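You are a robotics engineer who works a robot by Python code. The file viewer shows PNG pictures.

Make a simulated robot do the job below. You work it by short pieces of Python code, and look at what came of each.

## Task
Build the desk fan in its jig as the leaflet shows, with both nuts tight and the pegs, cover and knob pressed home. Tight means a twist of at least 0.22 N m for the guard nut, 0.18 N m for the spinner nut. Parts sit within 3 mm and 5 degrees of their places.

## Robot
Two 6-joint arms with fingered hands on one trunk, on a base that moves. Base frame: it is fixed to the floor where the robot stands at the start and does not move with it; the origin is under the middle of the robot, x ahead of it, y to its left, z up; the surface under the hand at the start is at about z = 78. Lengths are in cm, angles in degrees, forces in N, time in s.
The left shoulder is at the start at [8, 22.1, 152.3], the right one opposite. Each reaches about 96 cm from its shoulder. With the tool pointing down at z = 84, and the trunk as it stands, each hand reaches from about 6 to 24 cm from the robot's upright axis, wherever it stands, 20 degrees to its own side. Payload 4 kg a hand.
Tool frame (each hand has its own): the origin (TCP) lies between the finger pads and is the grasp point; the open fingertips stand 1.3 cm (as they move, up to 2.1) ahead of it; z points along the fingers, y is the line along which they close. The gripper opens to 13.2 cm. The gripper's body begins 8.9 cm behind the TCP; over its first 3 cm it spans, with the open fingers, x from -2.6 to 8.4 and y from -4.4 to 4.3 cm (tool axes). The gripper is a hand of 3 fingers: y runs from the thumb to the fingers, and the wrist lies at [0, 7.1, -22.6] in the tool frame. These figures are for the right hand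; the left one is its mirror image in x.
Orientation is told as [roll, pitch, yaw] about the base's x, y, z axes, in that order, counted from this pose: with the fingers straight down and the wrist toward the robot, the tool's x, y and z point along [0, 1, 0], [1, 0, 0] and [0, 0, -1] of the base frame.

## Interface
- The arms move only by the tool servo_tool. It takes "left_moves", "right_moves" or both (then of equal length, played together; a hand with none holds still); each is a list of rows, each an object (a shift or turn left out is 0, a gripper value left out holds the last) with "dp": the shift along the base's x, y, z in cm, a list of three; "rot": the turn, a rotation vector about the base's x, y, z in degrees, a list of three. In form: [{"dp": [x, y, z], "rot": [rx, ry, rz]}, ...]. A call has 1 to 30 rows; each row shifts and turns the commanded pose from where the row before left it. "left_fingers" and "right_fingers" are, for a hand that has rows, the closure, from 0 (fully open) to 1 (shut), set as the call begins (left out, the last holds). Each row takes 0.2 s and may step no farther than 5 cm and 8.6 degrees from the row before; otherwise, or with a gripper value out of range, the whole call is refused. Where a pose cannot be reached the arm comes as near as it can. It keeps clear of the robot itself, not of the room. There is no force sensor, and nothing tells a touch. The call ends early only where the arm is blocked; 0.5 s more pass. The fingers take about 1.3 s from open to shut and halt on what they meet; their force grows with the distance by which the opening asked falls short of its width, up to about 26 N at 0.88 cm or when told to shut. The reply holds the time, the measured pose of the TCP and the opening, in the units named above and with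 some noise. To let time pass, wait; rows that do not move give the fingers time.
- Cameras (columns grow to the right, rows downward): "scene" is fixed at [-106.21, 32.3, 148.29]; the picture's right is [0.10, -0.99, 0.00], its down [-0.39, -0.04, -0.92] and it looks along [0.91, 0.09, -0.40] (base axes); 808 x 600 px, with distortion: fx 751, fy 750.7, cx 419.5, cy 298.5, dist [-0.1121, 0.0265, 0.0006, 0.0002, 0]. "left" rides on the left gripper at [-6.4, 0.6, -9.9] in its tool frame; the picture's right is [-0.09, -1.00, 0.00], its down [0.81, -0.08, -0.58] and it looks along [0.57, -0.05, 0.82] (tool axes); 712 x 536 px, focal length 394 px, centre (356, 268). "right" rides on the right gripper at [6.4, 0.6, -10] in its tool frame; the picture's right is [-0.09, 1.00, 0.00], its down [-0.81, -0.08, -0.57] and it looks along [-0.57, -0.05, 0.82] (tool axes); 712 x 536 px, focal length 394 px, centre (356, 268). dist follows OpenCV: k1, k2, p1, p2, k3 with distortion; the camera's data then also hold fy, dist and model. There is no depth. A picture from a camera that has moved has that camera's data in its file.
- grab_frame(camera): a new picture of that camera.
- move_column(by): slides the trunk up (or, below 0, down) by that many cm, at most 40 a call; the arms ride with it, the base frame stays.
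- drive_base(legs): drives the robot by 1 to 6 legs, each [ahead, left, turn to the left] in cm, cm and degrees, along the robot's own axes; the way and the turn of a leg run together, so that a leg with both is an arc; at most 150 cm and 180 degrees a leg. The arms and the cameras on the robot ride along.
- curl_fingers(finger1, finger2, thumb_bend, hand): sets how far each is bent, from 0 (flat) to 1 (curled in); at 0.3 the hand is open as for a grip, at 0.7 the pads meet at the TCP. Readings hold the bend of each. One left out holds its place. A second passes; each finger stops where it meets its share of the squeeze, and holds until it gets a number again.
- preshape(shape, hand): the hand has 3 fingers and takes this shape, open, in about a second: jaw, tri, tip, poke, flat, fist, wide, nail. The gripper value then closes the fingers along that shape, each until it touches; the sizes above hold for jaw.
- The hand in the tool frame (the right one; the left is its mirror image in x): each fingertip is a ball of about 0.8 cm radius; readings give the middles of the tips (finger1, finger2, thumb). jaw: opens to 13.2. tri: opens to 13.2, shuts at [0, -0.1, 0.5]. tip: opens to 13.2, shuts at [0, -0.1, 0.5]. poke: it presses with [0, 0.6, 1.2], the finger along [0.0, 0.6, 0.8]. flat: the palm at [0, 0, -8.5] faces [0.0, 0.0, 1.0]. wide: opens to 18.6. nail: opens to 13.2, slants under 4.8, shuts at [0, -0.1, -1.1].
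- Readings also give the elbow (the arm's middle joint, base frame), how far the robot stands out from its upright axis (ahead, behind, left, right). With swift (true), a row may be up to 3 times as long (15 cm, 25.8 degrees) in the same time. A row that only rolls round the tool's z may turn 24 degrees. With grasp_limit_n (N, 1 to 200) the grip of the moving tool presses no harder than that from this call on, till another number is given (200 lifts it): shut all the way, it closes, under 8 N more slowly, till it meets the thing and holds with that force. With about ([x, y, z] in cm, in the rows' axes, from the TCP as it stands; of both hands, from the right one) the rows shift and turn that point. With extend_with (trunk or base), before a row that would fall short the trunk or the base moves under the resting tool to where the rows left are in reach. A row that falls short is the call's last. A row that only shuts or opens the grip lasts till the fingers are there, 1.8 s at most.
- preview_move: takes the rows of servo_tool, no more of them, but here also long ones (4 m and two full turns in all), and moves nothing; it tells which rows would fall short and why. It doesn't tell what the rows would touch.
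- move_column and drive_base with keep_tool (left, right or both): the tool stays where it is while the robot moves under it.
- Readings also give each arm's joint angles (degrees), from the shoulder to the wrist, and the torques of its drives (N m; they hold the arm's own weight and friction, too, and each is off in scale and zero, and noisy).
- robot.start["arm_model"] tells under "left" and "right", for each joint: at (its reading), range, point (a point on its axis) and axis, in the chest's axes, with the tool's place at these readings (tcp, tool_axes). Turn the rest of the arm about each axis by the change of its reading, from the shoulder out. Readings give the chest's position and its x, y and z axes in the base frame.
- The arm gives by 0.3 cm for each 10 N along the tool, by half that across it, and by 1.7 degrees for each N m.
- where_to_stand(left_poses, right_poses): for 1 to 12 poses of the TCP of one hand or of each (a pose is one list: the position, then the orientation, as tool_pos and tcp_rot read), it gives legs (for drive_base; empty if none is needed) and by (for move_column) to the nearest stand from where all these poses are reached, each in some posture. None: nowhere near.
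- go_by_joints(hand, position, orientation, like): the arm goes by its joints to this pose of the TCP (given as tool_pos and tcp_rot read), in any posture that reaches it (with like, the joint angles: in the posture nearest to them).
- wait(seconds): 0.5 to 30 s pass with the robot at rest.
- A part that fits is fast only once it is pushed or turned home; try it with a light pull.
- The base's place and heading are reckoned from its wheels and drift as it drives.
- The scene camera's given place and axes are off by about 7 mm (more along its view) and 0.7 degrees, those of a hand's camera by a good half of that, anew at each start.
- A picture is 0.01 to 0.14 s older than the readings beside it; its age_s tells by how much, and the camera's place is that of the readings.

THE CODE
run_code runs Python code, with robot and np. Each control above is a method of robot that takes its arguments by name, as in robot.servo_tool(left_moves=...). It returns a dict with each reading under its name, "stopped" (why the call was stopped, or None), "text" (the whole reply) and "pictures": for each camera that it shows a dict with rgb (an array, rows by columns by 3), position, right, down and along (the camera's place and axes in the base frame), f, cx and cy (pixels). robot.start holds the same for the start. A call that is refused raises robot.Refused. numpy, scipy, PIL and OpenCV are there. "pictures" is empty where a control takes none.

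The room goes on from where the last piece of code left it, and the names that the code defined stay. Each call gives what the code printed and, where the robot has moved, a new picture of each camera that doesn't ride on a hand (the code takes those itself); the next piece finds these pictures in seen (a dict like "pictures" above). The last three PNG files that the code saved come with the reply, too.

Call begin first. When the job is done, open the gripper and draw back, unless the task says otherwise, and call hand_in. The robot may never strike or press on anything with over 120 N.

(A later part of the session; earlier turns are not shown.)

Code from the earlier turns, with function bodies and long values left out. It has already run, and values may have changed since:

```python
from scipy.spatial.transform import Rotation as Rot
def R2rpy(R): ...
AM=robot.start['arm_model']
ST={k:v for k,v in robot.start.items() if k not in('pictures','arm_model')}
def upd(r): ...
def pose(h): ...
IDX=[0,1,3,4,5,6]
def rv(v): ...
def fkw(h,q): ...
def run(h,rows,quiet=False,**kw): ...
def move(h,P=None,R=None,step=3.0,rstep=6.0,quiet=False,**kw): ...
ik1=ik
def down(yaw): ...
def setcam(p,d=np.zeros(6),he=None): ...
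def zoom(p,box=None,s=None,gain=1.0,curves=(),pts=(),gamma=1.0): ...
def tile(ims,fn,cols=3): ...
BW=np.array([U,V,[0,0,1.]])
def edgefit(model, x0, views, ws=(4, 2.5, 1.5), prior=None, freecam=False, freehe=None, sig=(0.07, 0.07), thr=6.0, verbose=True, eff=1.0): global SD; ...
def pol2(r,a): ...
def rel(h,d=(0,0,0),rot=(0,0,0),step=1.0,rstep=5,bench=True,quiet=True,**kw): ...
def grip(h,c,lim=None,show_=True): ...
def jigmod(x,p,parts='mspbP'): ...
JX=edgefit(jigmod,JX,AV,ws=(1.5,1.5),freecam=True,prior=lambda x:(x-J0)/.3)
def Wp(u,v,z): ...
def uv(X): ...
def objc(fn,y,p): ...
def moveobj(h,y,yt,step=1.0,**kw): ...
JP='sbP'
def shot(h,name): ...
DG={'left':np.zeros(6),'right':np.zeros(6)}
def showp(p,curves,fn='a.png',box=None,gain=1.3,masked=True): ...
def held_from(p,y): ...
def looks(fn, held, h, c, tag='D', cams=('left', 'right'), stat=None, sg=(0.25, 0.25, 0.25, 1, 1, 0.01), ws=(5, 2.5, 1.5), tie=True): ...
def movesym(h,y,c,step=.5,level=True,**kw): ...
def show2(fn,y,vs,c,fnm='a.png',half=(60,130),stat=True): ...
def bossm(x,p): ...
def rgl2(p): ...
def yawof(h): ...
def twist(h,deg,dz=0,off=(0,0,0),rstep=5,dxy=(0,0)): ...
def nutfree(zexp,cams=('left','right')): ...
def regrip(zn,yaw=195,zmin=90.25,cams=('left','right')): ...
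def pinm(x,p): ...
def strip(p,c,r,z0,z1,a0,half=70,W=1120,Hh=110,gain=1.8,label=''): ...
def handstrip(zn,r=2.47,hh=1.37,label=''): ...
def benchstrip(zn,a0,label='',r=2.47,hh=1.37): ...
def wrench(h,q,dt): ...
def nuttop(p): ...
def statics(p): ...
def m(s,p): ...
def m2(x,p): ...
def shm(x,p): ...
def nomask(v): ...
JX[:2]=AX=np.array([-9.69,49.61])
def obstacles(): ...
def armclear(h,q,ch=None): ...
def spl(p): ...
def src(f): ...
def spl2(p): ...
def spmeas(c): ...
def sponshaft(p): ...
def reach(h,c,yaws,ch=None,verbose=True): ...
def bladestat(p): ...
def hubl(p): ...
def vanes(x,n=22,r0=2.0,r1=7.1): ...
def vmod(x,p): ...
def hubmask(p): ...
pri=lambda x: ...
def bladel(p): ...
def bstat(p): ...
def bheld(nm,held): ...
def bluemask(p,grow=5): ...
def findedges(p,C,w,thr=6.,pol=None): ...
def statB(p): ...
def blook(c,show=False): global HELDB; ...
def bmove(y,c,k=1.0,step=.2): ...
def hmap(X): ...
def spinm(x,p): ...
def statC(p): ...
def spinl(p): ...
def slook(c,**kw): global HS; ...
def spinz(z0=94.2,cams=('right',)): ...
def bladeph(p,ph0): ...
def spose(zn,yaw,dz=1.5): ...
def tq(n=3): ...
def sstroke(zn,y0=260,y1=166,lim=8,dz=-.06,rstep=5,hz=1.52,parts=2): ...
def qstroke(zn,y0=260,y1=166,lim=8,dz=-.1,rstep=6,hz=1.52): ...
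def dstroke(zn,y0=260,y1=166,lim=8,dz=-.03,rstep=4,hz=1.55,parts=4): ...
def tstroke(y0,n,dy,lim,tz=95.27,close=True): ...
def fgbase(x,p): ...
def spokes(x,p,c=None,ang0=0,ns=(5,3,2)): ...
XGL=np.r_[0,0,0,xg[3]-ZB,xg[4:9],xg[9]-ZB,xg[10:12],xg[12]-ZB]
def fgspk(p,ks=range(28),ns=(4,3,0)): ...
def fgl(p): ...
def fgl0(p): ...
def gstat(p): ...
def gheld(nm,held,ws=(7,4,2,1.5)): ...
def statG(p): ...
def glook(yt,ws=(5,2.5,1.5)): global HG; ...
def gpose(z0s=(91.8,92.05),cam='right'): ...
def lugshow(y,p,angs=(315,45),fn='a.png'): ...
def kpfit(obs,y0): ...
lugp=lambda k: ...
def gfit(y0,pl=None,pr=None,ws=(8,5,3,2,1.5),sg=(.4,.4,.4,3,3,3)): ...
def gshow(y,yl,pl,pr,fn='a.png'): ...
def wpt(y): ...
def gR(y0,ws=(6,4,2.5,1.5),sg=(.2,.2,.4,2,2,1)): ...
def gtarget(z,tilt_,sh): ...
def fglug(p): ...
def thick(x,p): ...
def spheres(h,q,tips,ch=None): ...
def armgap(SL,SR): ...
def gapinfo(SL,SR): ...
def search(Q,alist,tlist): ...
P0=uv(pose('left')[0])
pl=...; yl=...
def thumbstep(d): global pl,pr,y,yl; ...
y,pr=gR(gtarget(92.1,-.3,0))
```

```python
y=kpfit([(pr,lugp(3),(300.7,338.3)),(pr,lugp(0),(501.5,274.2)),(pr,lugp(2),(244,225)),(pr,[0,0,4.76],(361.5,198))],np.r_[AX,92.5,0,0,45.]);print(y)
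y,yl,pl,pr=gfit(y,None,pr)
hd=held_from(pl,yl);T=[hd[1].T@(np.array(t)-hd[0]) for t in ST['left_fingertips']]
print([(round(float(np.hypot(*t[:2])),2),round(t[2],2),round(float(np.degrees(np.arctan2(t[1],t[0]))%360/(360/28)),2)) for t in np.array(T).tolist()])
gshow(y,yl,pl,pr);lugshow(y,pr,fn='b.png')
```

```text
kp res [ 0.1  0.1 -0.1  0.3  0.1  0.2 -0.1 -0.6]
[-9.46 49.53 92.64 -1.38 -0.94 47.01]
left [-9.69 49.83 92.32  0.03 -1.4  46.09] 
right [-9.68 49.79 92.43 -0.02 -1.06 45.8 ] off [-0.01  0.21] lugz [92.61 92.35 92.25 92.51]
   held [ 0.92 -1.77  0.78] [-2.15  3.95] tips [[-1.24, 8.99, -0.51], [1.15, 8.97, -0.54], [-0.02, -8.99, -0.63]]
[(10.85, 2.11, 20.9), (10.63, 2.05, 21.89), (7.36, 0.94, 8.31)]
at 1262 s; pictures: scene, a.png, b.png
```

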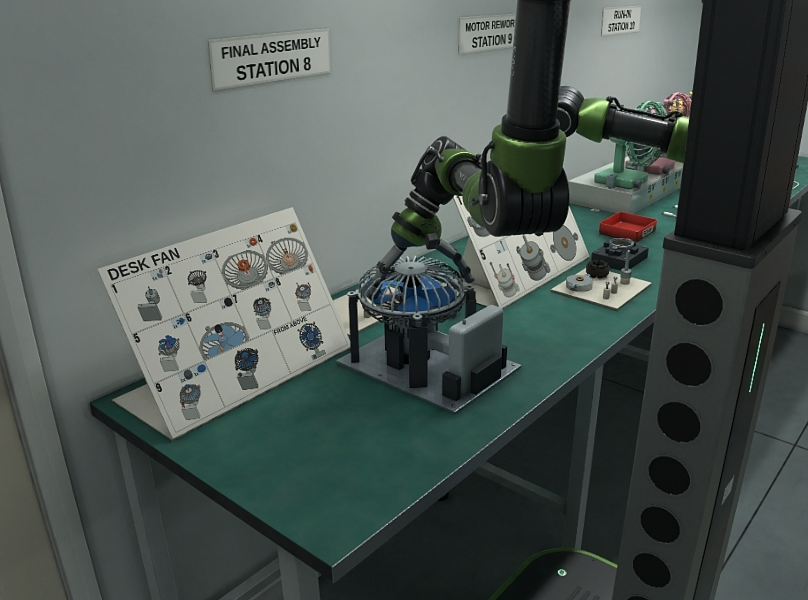

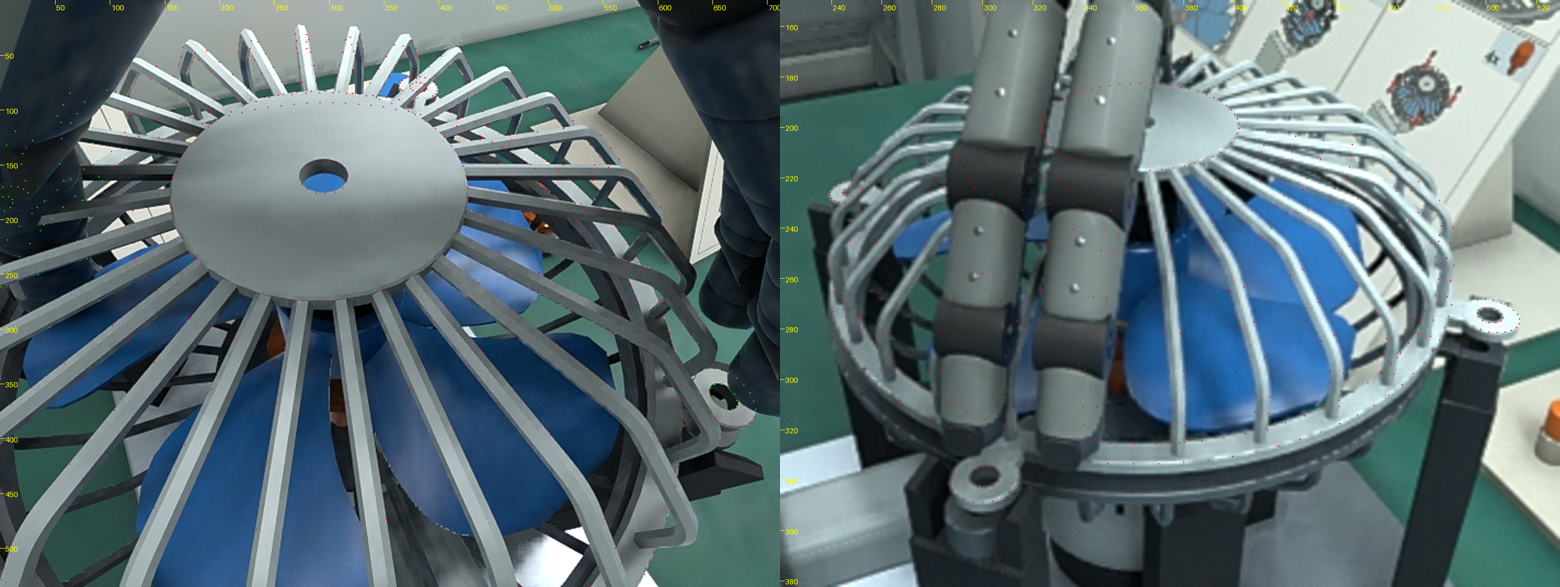

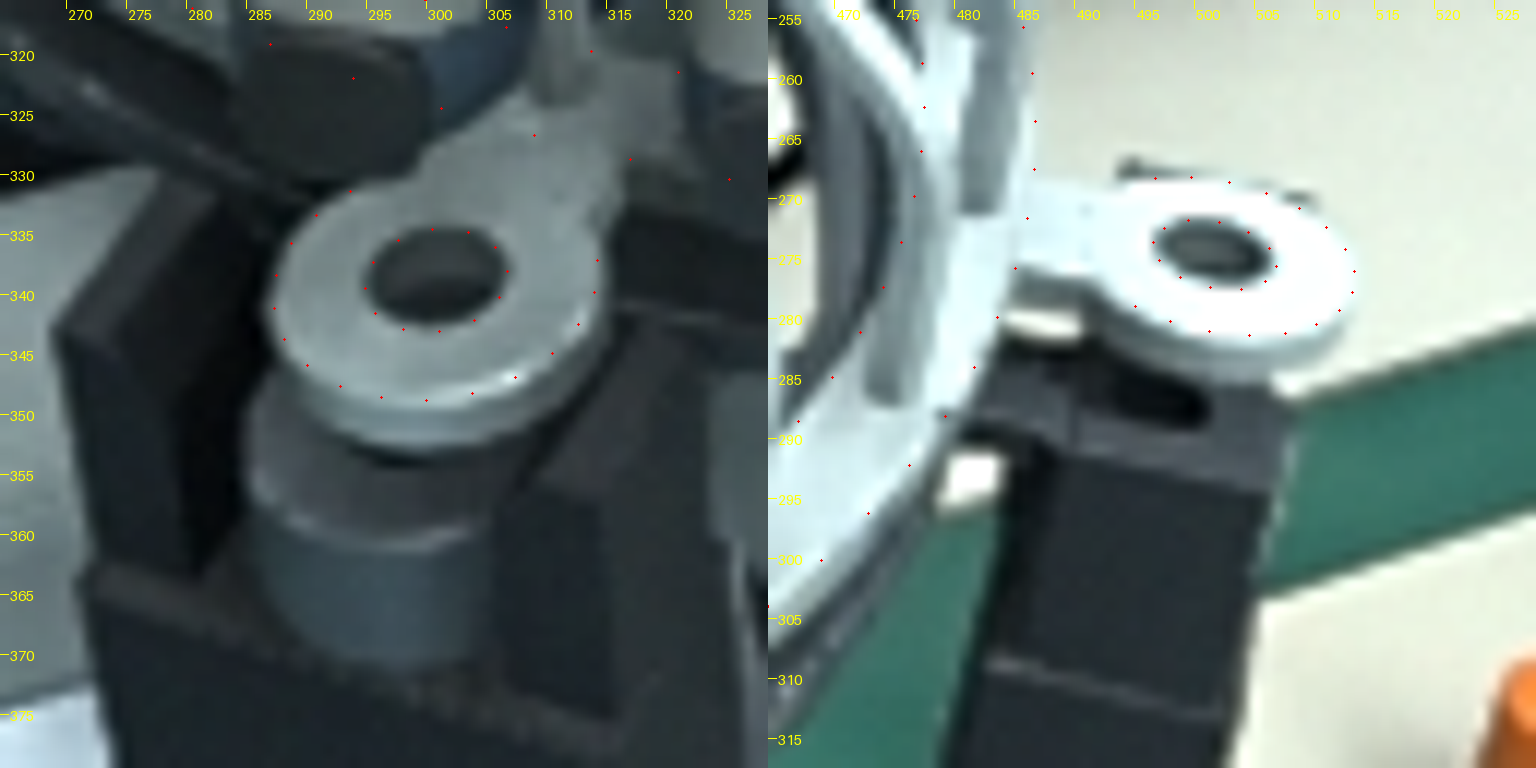

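```python
yt=gtarget(92.25,0,0)
moveobj('left',y,yt,step=.1,rstep=.5)
y,pr=gR(yt);print(ST['left_joint torques'],ST['left_fingertips'])
lugshow(y,pr)
SL=spheres('left',ST['left_joint angles'],ST['left_fingertips'])
WD=[[1.2,10.1,-1.25],[-1.2,10.1,-1.25],[0,-10.1,-1.25]]
res=[]
for a in(0,15,30,45,60):
    for t in(-10,0,10,20):
      for b in (-15,0,15):
        R=Rot.from_rotvec(pol2(t,a+90)@BW,degrees=True).as_matrix()@Rot.from_rotvec(pol2(b,a)@BW,degrees=True).as_matrix()@down(a-90)
        Q=Wp(*(AX+pol2(2.2,a)[:2]),97.65)-R@np.array(WD[2])
        for seed in([-30,0,0,100,30,-70,100],[-30,0,0,100,-130,70,-80]):
            q,e=ik1('right',Q,R,seed)
            if e<.03:
                rg=np.array(AM['right']['range']);mg=np.minimum(q-rg[:,0],rg[:,1]-q)[IDX].min()
                res.append((gapinfo(SL,spheres('right',q,WD)),a,t,b,round(mg),np.round(q)))
res.sort(key=lambda r:-min(r[0][0],r[4]/4))
for r in res[:14]: print(r)
```

```text
guard [-9.66 49.66 92.09  1.09 -0.3  45.21] off [0.01 0.09] lugz [92.22 92.25 91.95 91.92] [231, 111, 237, 237, 110, 183, 237, 113]
[-0.3, 7.87, 0.29, 6.45, -0.36, 0.01, 0.02] [[-1.24, 8.99, -0.51], [1.15, 8.97, -0.54], [0.04, -9.18, -0.55]]
((np.float64(1.8), np.int64(24), np.int64(20)), 60, 20, 15, 12, array([ -10.,   40.,    0.,   21.,   46., -103.,   30.]))
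((np.float64(1.8), np.int64(24), np.int64(20)), 60, 20, 15, 12, array([ -10.,   40.,    0.,   21., -134.,  103., -150.]))
((np.float64(1.7), np.int64(24), np.int64(20)), 45, 20, 0, 9, array([  -9.,   32.,    0.,   36.,   47., -106.,   52.]))
((np.float64(1.7), np.int64(24), np.int64(20)), 45, 20, 0, 9, array([  -9.,   32.,    0.,   36., -133.,  106., -128.]))
((np.float64(1.6), np.int64(24), np.int64(20)), 30, 20, -15, 9, array([  -8.,   31.,    0.,   37.,   49., -106.,   69.]))
((np.float64(1.6), np.int64(24), np.int64(20)), 30, 20, -15, 9, array([  -8.,   31.,    0.,   37., -131.,  106., -111.]))
((np.float64(1.6), np.int64(24), np.int64(20)), 45, 20, 15, 11, array([  -6.,   21.,    0.,   53.,   55., -104.,   47.]))
((np.float64(1.6), np.int64(24), np.int64(20)), 45, 20, 15, 11, array([  -6.,   21.,    0.,   53., -125.,  104., -133.]))
((np.float64(1.4), np.int64(24), np.int64(20)), 15, 20, -15, 12, array([  -5.,   17.,    0.,   60.,   56., -103.,   83.]))
((np.float64(1.4), np.int64(24), np.int64(20)), 15, 20, -15, 12, array([  -5.,   17.,    0.,   60., -124.,  103.,  -97.]))
((np.float64(1.4), np.int64(24), np.int64(20)), 30, 20, 0, 12, array([  -6.,   18.,    0.,   59.,   54., -103.,   66.]))
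((np.float64(1.4), np.int64(24), np.int64(20)), 30, 20, 0, 12, array([  -6.,   18.,    0.,   59., -126.,  103., -114.]))
((np.float64(1.4), np.int64(24), np.int64(20)), 30, 20, 15, 19, array([ -3.,   9.,   0.,  70.,  59., -96.,  58.]))
((np.float64(1.4), np.int64(24), np.int64(20)), 30, 20, 15, 19, array([  -3.,    9.,    0.,   70., -121.,   96., -122.]))
at 1264 s; pictures: scene, a.png
```

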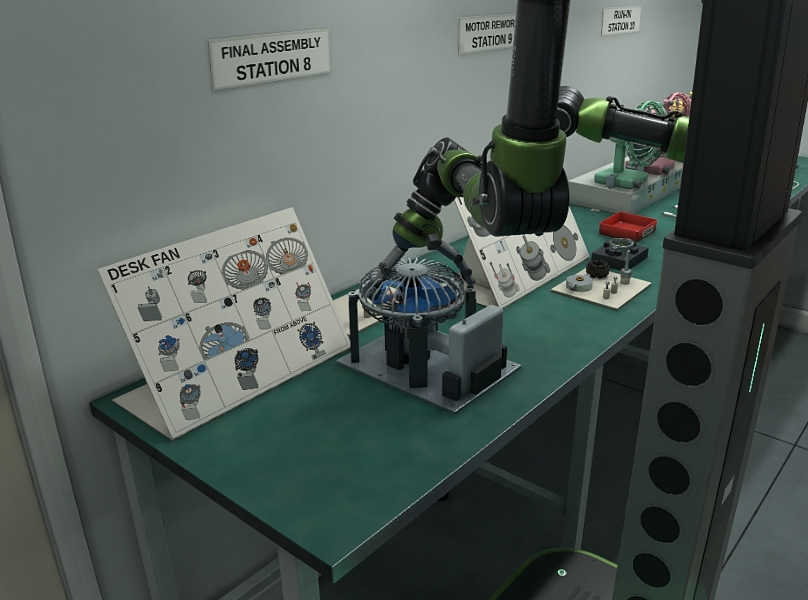

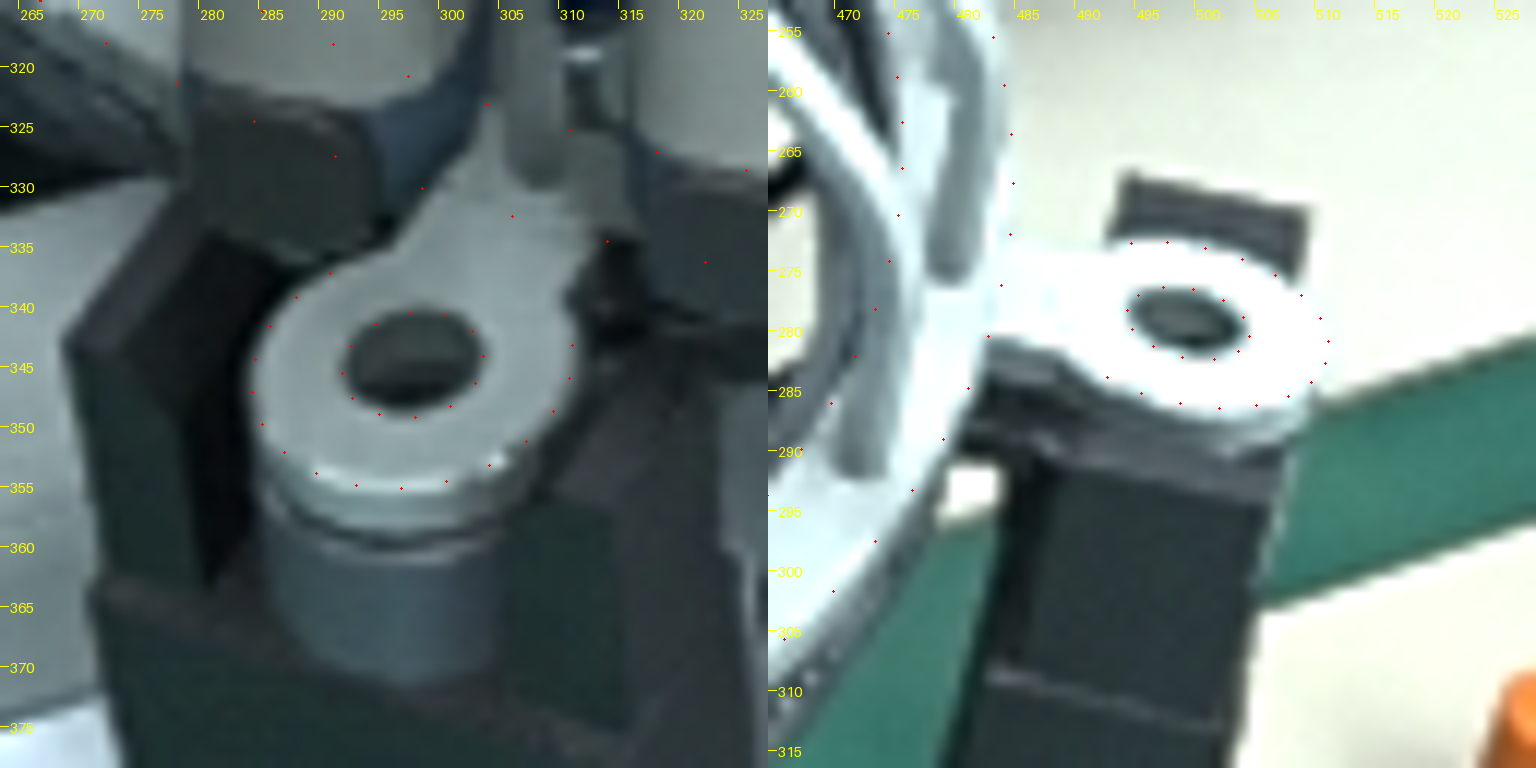

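```python
rel('left',(0,-.07,-.05),step=.05)
y,pr=gR(y)
SL=spheres('left',ST['left_joint angles'],ST['left_fingertips'])
a,t,b=30,12,10
RP=Rot.from_rotvec(pol2(t,a+90)@BW,degrees=True).as_matrix()@Rot.from_rotvec(pol2(b,a)@BW,degrees=True).as_matrix()@down(a-90)
TT=Wp(*(AX+pol2(2.0,a)[:2]),97.6);PP=TT-RP@np.array(WD[2])
qp,e=ik1('right',PP,RP,[-3,9,0,70,59,-96,58]);print(uv(PP),qp,e,gapinfo(SL,spheres('right',qp,WD)))
P2=PP+np.r_[pol2(7,a-30)[:2],2.5]@BW
q2,e=ik1('right',P2,RP,qp);print(uv(P2),q2,e)
q0=np.array(ST['right_joint angles'])
P1=pose('right')[0]+np.array([9,-2,3])@BW
q1,e=ik1('right',P1,pose('right')[1],q0);print(uv(P1),q1,e)
OB=obstacles()
def pathcheck(qs,h='right',other=None,tips=WD,n=25):
    for qa,qb in zip(qs,qs[1:]):
        g=[];c=[];o=[]
        for s in np.linspace(0,1,n):
            S=spheres(h,np.array(qa)*(1-s)+np.array(qb)*s,tips)
            g.append(armgap(other,S) if other is not None else 99);B=np.array([uv(x) for x in S[:,:3]])
            c.append(min(hmap(x[:3])-x[3] for x in S));o.append((np.linalg.norm(B[:,None]-OB[None],axis=2).min(1)-S[:,3]).min())
        print('gap %.1f floor %.1f obst %.1f'%(min(g),min(c),min(o)))
pathcheck([q0,q1,q2,qp],other=SL)
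```

```text
guard [-9.67 49.68 92.34  1.14 -0.44 45.36] off [0.  0.1] lugz [92.5  92.51 92.18 92.18] [144, 225, 110, 158, 140, 224, 110, 224]
[ 0.27 55.61 94.3 ] [ -6.67   9.01   0.    76.1   51.39 -97.41  65.89] 3.0423514065786226e-10 (np.float64(1.0), np.int64(24), np.int64(20))
[ 7.27 55.61 96.8 ] [   2.6     7.83    0.     81.84   50.46 -107.48   63.53] 1.0149565088507632e-10
[ 15.79  40.03 106.72] [   9.77  -35.53    0.    136.7     9.08  -56.81 -165.5 ] 3.394855020549952e-14
gap 5.2 floor 25.1 obst 13.0
gap -1.5 floor 3.3 obst 3.8
gap 1.0 floor 0.7 obst 1.6
at 1265 s; pictures: scene
```

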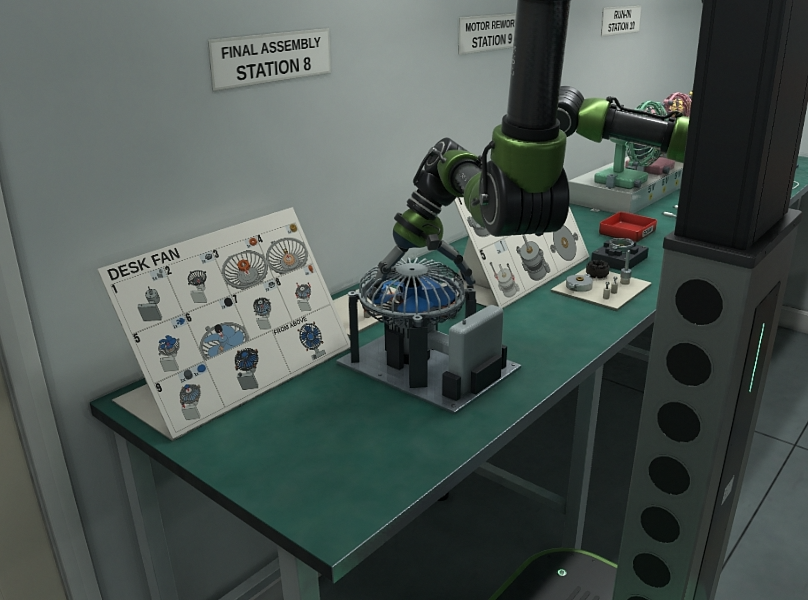

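```python
qa=np.array([18,-30,0,130,9,-60,-140.]);qb=np.array([20,-12,0,112,40,-100,60.]);qc=np.array([10,0,0,93,48,-105,62.])
pathcheck([q0,qa,qb,qc,q2,qp],other=SL)
for q in(qa,qb,qc): print(uv(fkw('right',q)[0]))
```

```text
gap 5.2 floor 17.5 obst 8.9
gap 4.7 floor 8.4 obst 4.6
gap 6.1 floor -2.0 obst 0.6
gap 3.1 floor 6.3 obst 1.6
gap 1.0 floor 0.7 obst 1.6
[ 17.04  43.87 105.47]
[ 21.41  50.54 100.73]
[12.86 54.01 97.33]
at 1265 s; pictures: none, as the robot has not moved
```

```python
qb=np.array([16,-14,0,122,40,-100,60.]);qc=np.array([6,-1,0,99,48,-106,62.])
pathcheck([q0,qa,qb,qc,q2,qp],other=SL)
for q in(qa,qb,qc):
    P,R=fkw('right',q);print(uv(P),uv(P+R@WD[0]),uv(P+R@WD[2]))
```

```text
gap 5.2 floor 17.5 obst 8.9
gap 4.2 floor 13.7 obst 7.9
gap 4.5 floor 4.4 obst 2.8
gap 3.1 floor 6.6 obst 4.3
gap 1.0 floor 0.7 obst 1.6
[ 17.04  43.87 105.47] [ 11.37  35.65 107.77] [ 24.58  50.64 104.6 ]
[ 19.2  51.7 106.5] [ 28.58  54.27 109.72] [  9.42  48.92 106.01]
[ 10.25  54.39 100.29] [ 18.95  59.76 101.01] [  1.58  49.46 102.31]
at 1265 s; pictures: none, as the robot has not moved
```

```python
def qrows(h,qs,step=3.0,rstep=6.5):
    rows=[];L=[]
    for qa_,qb_ in zip(qs,qs[1:]):
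        qa_=np.array(qa_,float);qb_=np.array(qb_,float)
        for n in range(1,120):
            Ls=[fkw(h,qa_+(qb_-qa_)*i/n) for i in range(n+1)]
            rr=[dict(dp=(b_[0]-a_[0]).tolist(),rot=Rot.from_matrix(b_[1]@a_[1].T).as_rotvec(degrees=True).tolist()) for a_,b_ in zip(Ls,Ls[1:])]
            if max(np.linalg.norm(r['dp']) for r in rr)<=step and max(np.linalg.norm(r['rot']) for r in rr)<=rstep: break
        rows+=rr
    return rows
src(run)
for qn in(qa,qb,qc):
    run('right',qrows('right',[ST['right_joint angles'],qn]),True);print(ST['right_joint angles'],ST['stopped'])
    if np.abs(np.array(ST['right_joint angles'])-qn).max()>6: break
print(uv(pose('right')[0]),ST['right_fingertips'],ST['left_joint angles'])
p=shot('right','RH');zoom(p,None,gain=1.3).save('a.png')
```

```text
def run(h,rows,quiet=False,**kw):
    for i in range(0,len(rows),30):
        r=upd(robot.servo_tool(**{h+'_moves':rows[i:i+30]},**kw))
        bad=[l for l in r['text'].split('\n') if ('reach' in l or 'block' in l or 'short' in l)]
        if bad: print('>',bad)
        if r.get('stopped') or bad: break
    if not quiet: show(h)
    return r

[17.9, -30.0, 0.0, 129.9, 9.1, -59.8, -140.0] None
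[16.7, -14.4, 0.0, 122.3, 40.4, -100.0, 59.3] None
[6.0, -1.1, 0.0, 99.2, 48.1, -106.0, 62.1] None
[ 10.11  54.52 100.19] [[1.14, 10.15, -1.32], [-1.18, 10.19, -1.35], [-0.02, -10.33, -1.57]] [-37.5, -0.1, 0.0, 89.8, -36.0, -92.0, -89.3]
at 1277 s; pictures: scene, a.png
```

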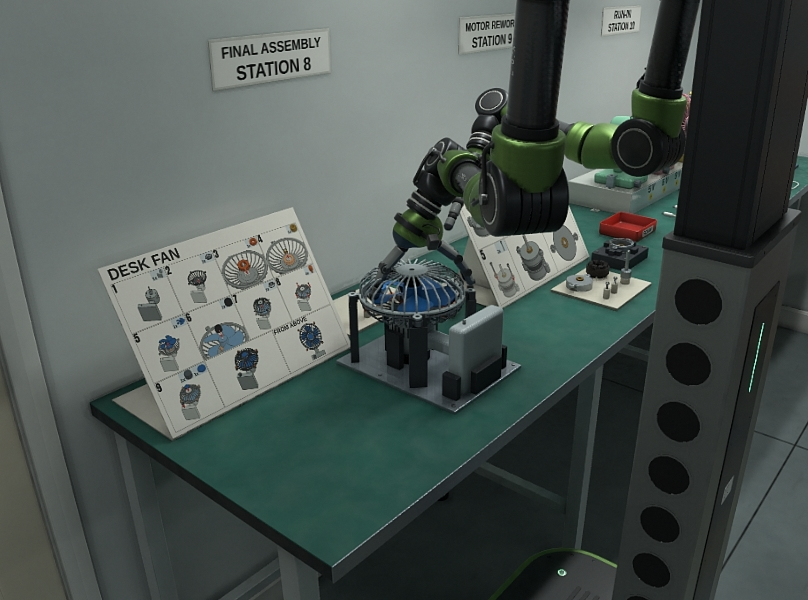

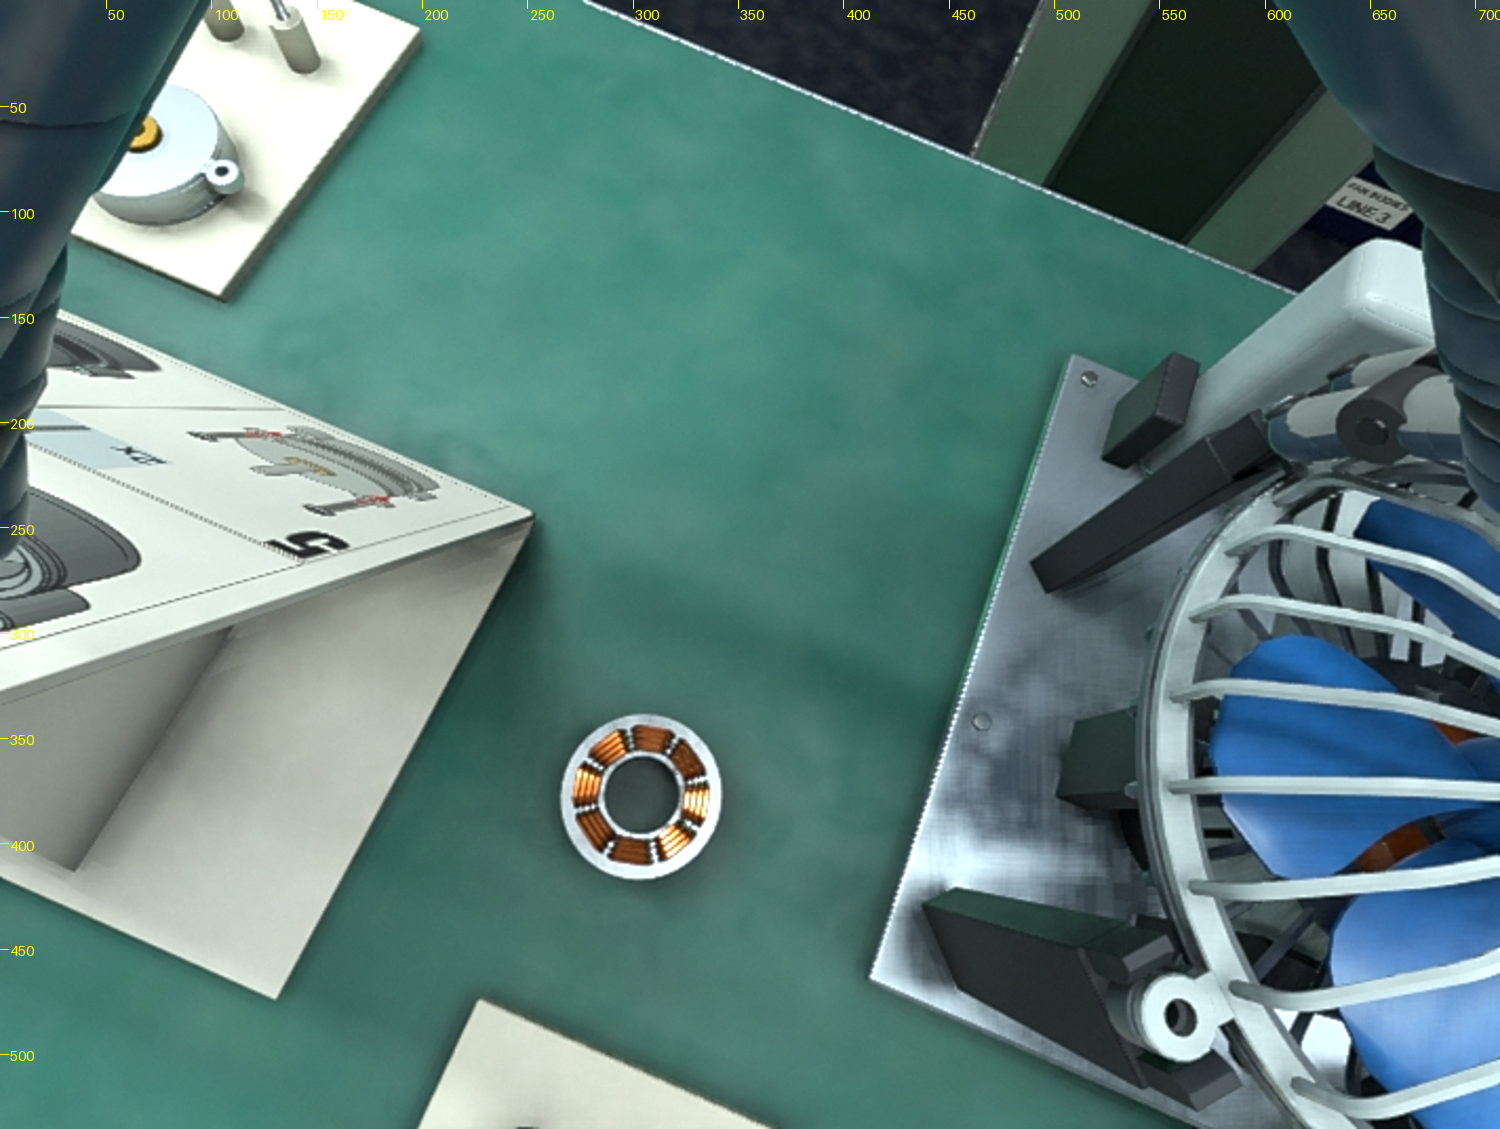

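```python
upd(robot.servo_tool(right_moves=[{}],grasp_limit_n=200))
tt=np.array(ST['right_fingertips'][2]);PP=TT-RP@tt
move('right',PP+np.r_[pol2(7,a-30)[:2],2.5]@BW,RP,step=1.5,quiet=True)
move('right',PP+np.r_[pol2(2,a)[:2],1.6]@BW,RP,step=1.0,quiet=True)
move('right',PP+[0,0,1.5],RP,step=.6,quiet=True)
print(ST['right_joint angles'],uv(pose('right')[0]+pose('right')[1]@np.array(ST['right_fingertips'][2])))
def gL(y0,ws=(10,5,3,1.5)):
    pl=shot('left','Gl3');pl['d']=DG['left'].copy();setcam(pl,pl['d']);pl['mask'][:]=True;pl['mask'][:300,:100]=False;pl['mask'][:380,635:]=False
    yl=edgefit(lambda y,p:objc(lambda p_:fgbase(XGL,p_)[:2],y,p),y0,[pl],ws=(16,8,4),prior=lambda y:(y-y0)/(.4,.4,.4,1,1,.5),verbose=False)
    yl=edgefit(lambda y,p:objc(fgl,y,p),yl,[pl],ws=ws[1:],prior=lambda y:(y-y0)/(.4,.4,.4,2,2,2),verbose=False)
    hd=held_from(pl,yl);T=[hd[1].T@(np.array(t)-hd[0]) for t in ST['left_fingertips']]
    print('left sees',yl,'lugz',np.array([(rv(yl[3:])@pol2(11.08,90*k)+yl[:3])[2] for k in range(4)]),'\n   tips r,z,gap',[(round(float(np.hypot(*t[:2])),2),round(t[2],2),round(float(np.degrees(np.arctan2(t[1],t[0]))%360/(360/28)),2)) for t in np.array(T).tolist()])
    return yl,pl
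yl,pl=gL(y)
p=shot('right','RH')
tile([showp(pl,objc(fgl,yl,pl),None).resize((780,587)),zoom(p,None,gain=1.3).resize((780,587))],'a.png',2)
TR0=np.array(ST['right_joint torques']);print(TR0)
```

```text
[-6.3, 7.9, 0.0, 79.8, 51.4, -98.7, 67.8] [-8.03 50.67 99.02]
left sees [-9.66 49.49 91.92  0.11  0.71 45.28] lugz [91.81 92.   92.04 91.85] 
   tips r,z,gap [(10.85, 2.29, 20.91), (10.64, 2.28, 21.9), (7.45, 1.01, 8.24)]
[ 0.53 13.24  0.33  8.98  0.79 -0.12 -0.16]
at 1282 s; pictures: scene, a.png
```

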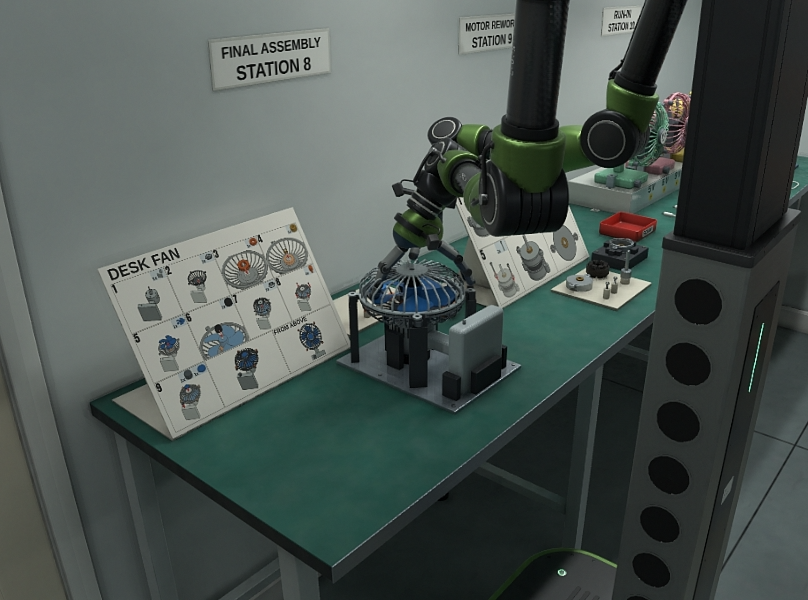

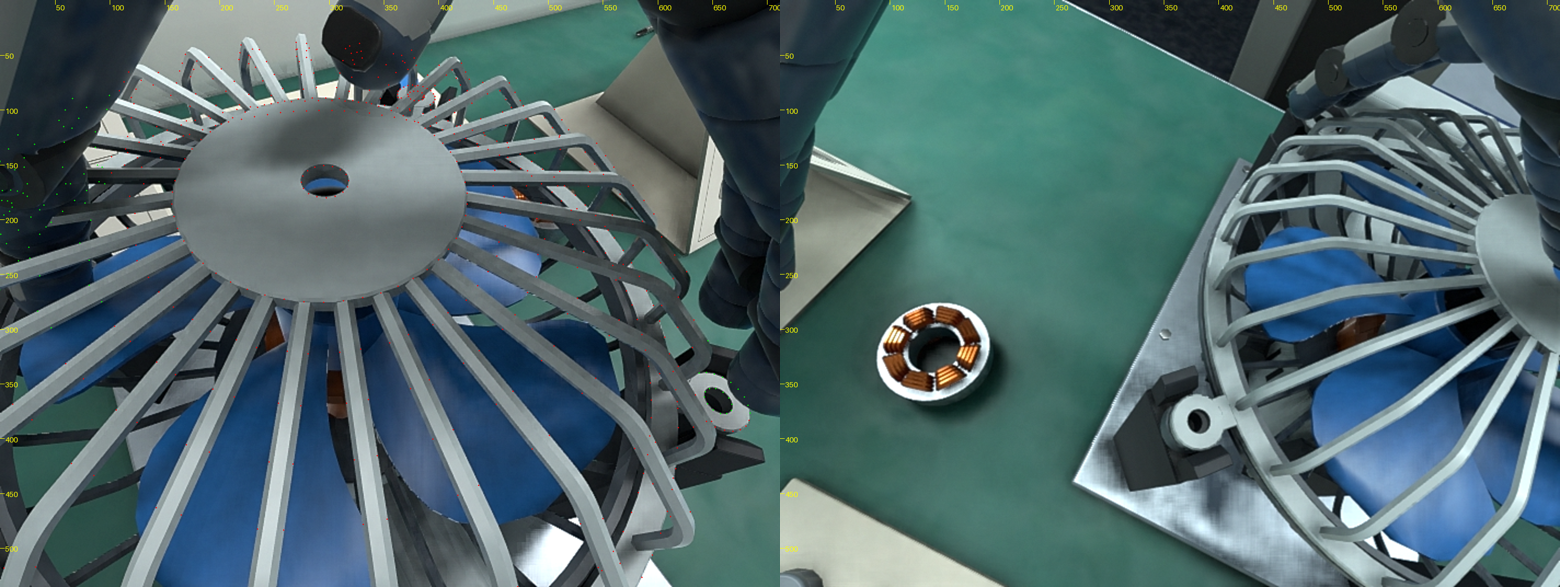

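```python
rel('right',(-.8,.1,-.9),step=.3)
TR0=np.array(ST['right_joint torques'])
for i in range(6):
    rel('right',(0,0,-.25),step=.12)
    F,M=wrench('right',ST['right_joint angles'],np.array(ST['right_joint torques'])-TR0)
    tp=uv(pose('right')[0]+pose('right')[1]@np.array(ST['right_fingertips'][2]))
    print('tip',tp,ST['right_fingertips'][2],'F',F)
    if F[2]<-9: break
yl,pl=gL(yl)
p=shot('right','RH')
tile([showp(pl,objc(fgl,yl,pl),None).resize((780,587)),zoom(p,(330,300,500,470),4,gain=1.3)],'a.png',2)
```

```text
tip [-8.82 50.93 97.86] [-0.02, -10.33, -1.57] F [-0.29 -0.4   1.03]
tip [-8.91 50.81 97.71] [-0.02, -10.33, -1.57] F [-0.11  2.9  -1.59]
tip [-8.93 50.83 97.46] [0.03, -10.41, -1.5] F [-0.79  3.91 -4.11]
tip [-8.73 50.87 97.52] [-0.01, -10.23, -1.39] F [ 1.91  3.99 -7.85]
tip [-8.85 50.71 97.06] [-0.02, -10.4, -1.47] F [-0.74  1.71 -4.41]
tip [-8.77 50.83 97.04] [0.0, -10.22, -1.39] F [-0.09  0.32 -8.31]
left sees [-9.65 49.49 91.77  0.09 -0.13 45.32] lugz [91.79 91.77 91.74 91.76] 
   tips r,z,gap [(10.87, 2.37, 20.9), (10.66, 2.33, 21.89), (7.36, 1.2, 8.25)]
at 1291 s; pictures: scene, a.png
```

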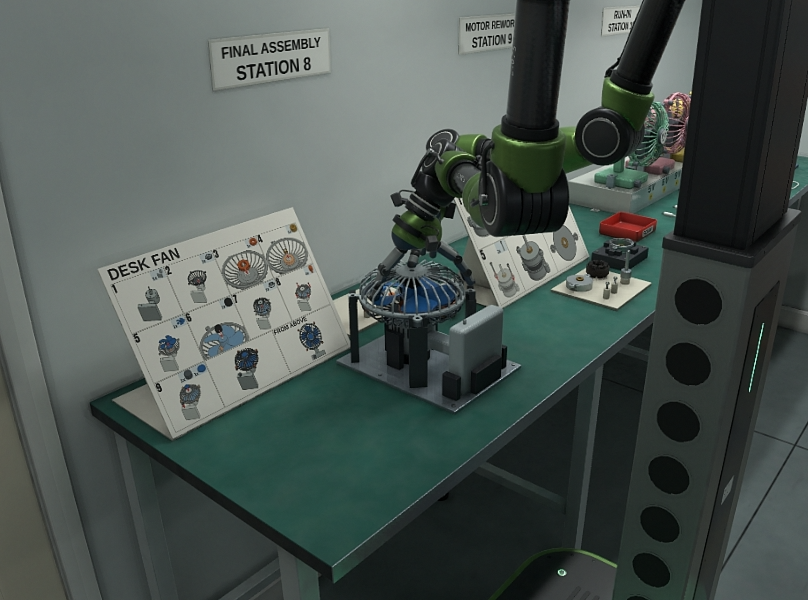

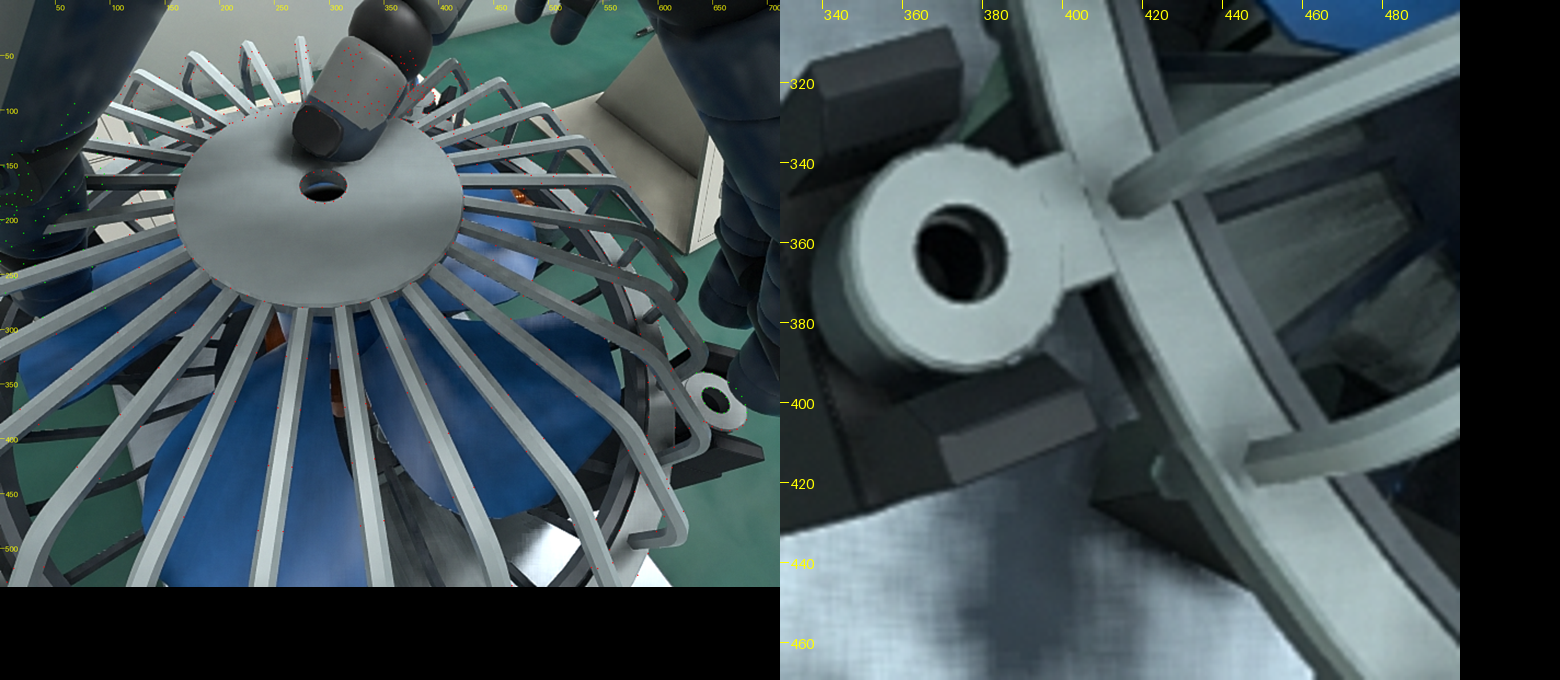

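```python
for i in range(2):
    rel('right',(0,0,-.25),step=.12)
    F,M=wrench('right',ST['right_joint angles'],np.array(ST['right_joint torques'])-TR0);print(F)
    if F[2]<-13: break
grip('left',0,15)
upd(robot.wait(seconds=1));print(ST['left_fingertips'],ST['left_joint torques'])
yl,pl=gL(yl)
p=shot('right','RH')
tile([showp(pl,objc(fgl,yl,pl),None).resize((780,587)),zoom(p,(330,300,500,470),4,gain=1.3)],'a.png',2)
```

```text
[-1.83 -0.72 -0.86]
[-2.43 -0.58 -3.18]
grip 0 open 18.6 [0.02, 0.02, 0.05] [[-1.26, 10.14, -1.33], [1.16, 10.18, -1.36], [0.03, -10.34, -1.38]]
[[-1.26, 10.14, -1.33], [1.16, 10.18, -1.36], [-0.01, -10.22, -1.33]] [2.53, 7.96, 0.58, 7.47, -2.34, -0.45, 0.07]
left sees [-9.56 49.6  91.75 -0.15 -0.35 45.02] lugz [91.8 91.7 91.7 91.8] 
   tips r,z,gap [(11.83, 3.25, 20.95), (11.69, 3.19, 21.87), (8.28, 1.17, 8.27)]
at 1297 s; pictures: scene, a.png
```

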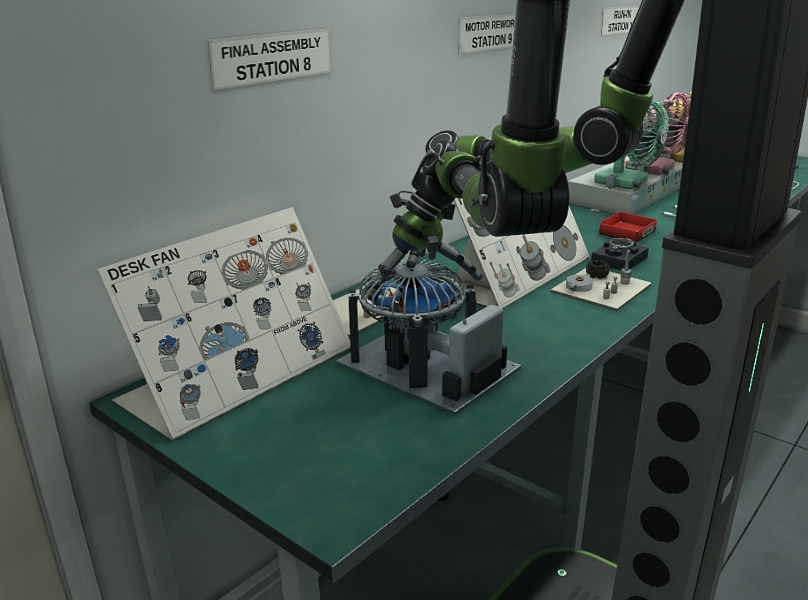

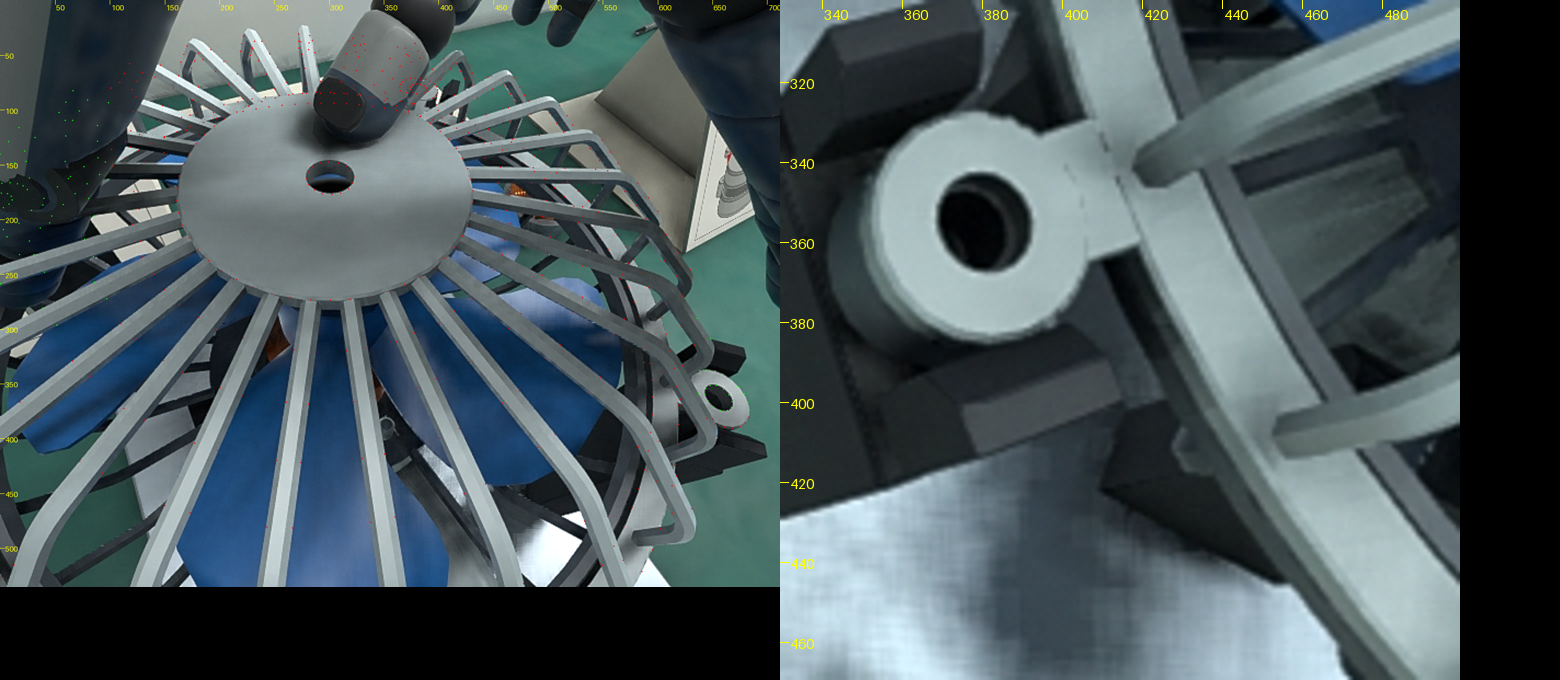

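```python
zoom(pl,(0,60,330,420),gain=2.0,gamma=.8).save('a.png')
sc=robot.grab_frame(camera='scene')['pictures']['scene']
zoom(sc,(335,205,475,335),gain=1.4).save('b.png')
print('blade',bladeph(pl,20),ST['left_joint torques'],ST['right_joint torques'],TR0,ST['right_fingertips'],ST['right_bend'])
print(R2rpy(pose('left')[1]),uv(pose('left')[0]))
print(wrench('left',ST['left_joint angles'],np.array(ST['left_joint torques'])-np.array([-0.2,8.7,.4,6.7,-.45,0,.05])))
```

```text
blade 38.37480092697636 [2.11, 8.79, 0.29, 7.4, -1.93, -0.48, 0.07] [-0.58, 11.66, 0.59, 7.7, 0.15, 0.04, -0.14] [ 0.5  13.27  0.5   8.63  0.8  -0.13 -0.22] [[1.23, 10.1, -1.14], [-1.21, 10.06, -1.16], [-0.08, -10.38, -1.52]] [0.03, 0.03, 0.17]
[ -1.9  -5.1 -68.8] [-8.69 47.46 92.75]
(array([-5.57,  1.66,  3.5 ]), array([ 0.09, -0.01,  0.19]))
at 1297 s; pictures: a.png, b.png
```

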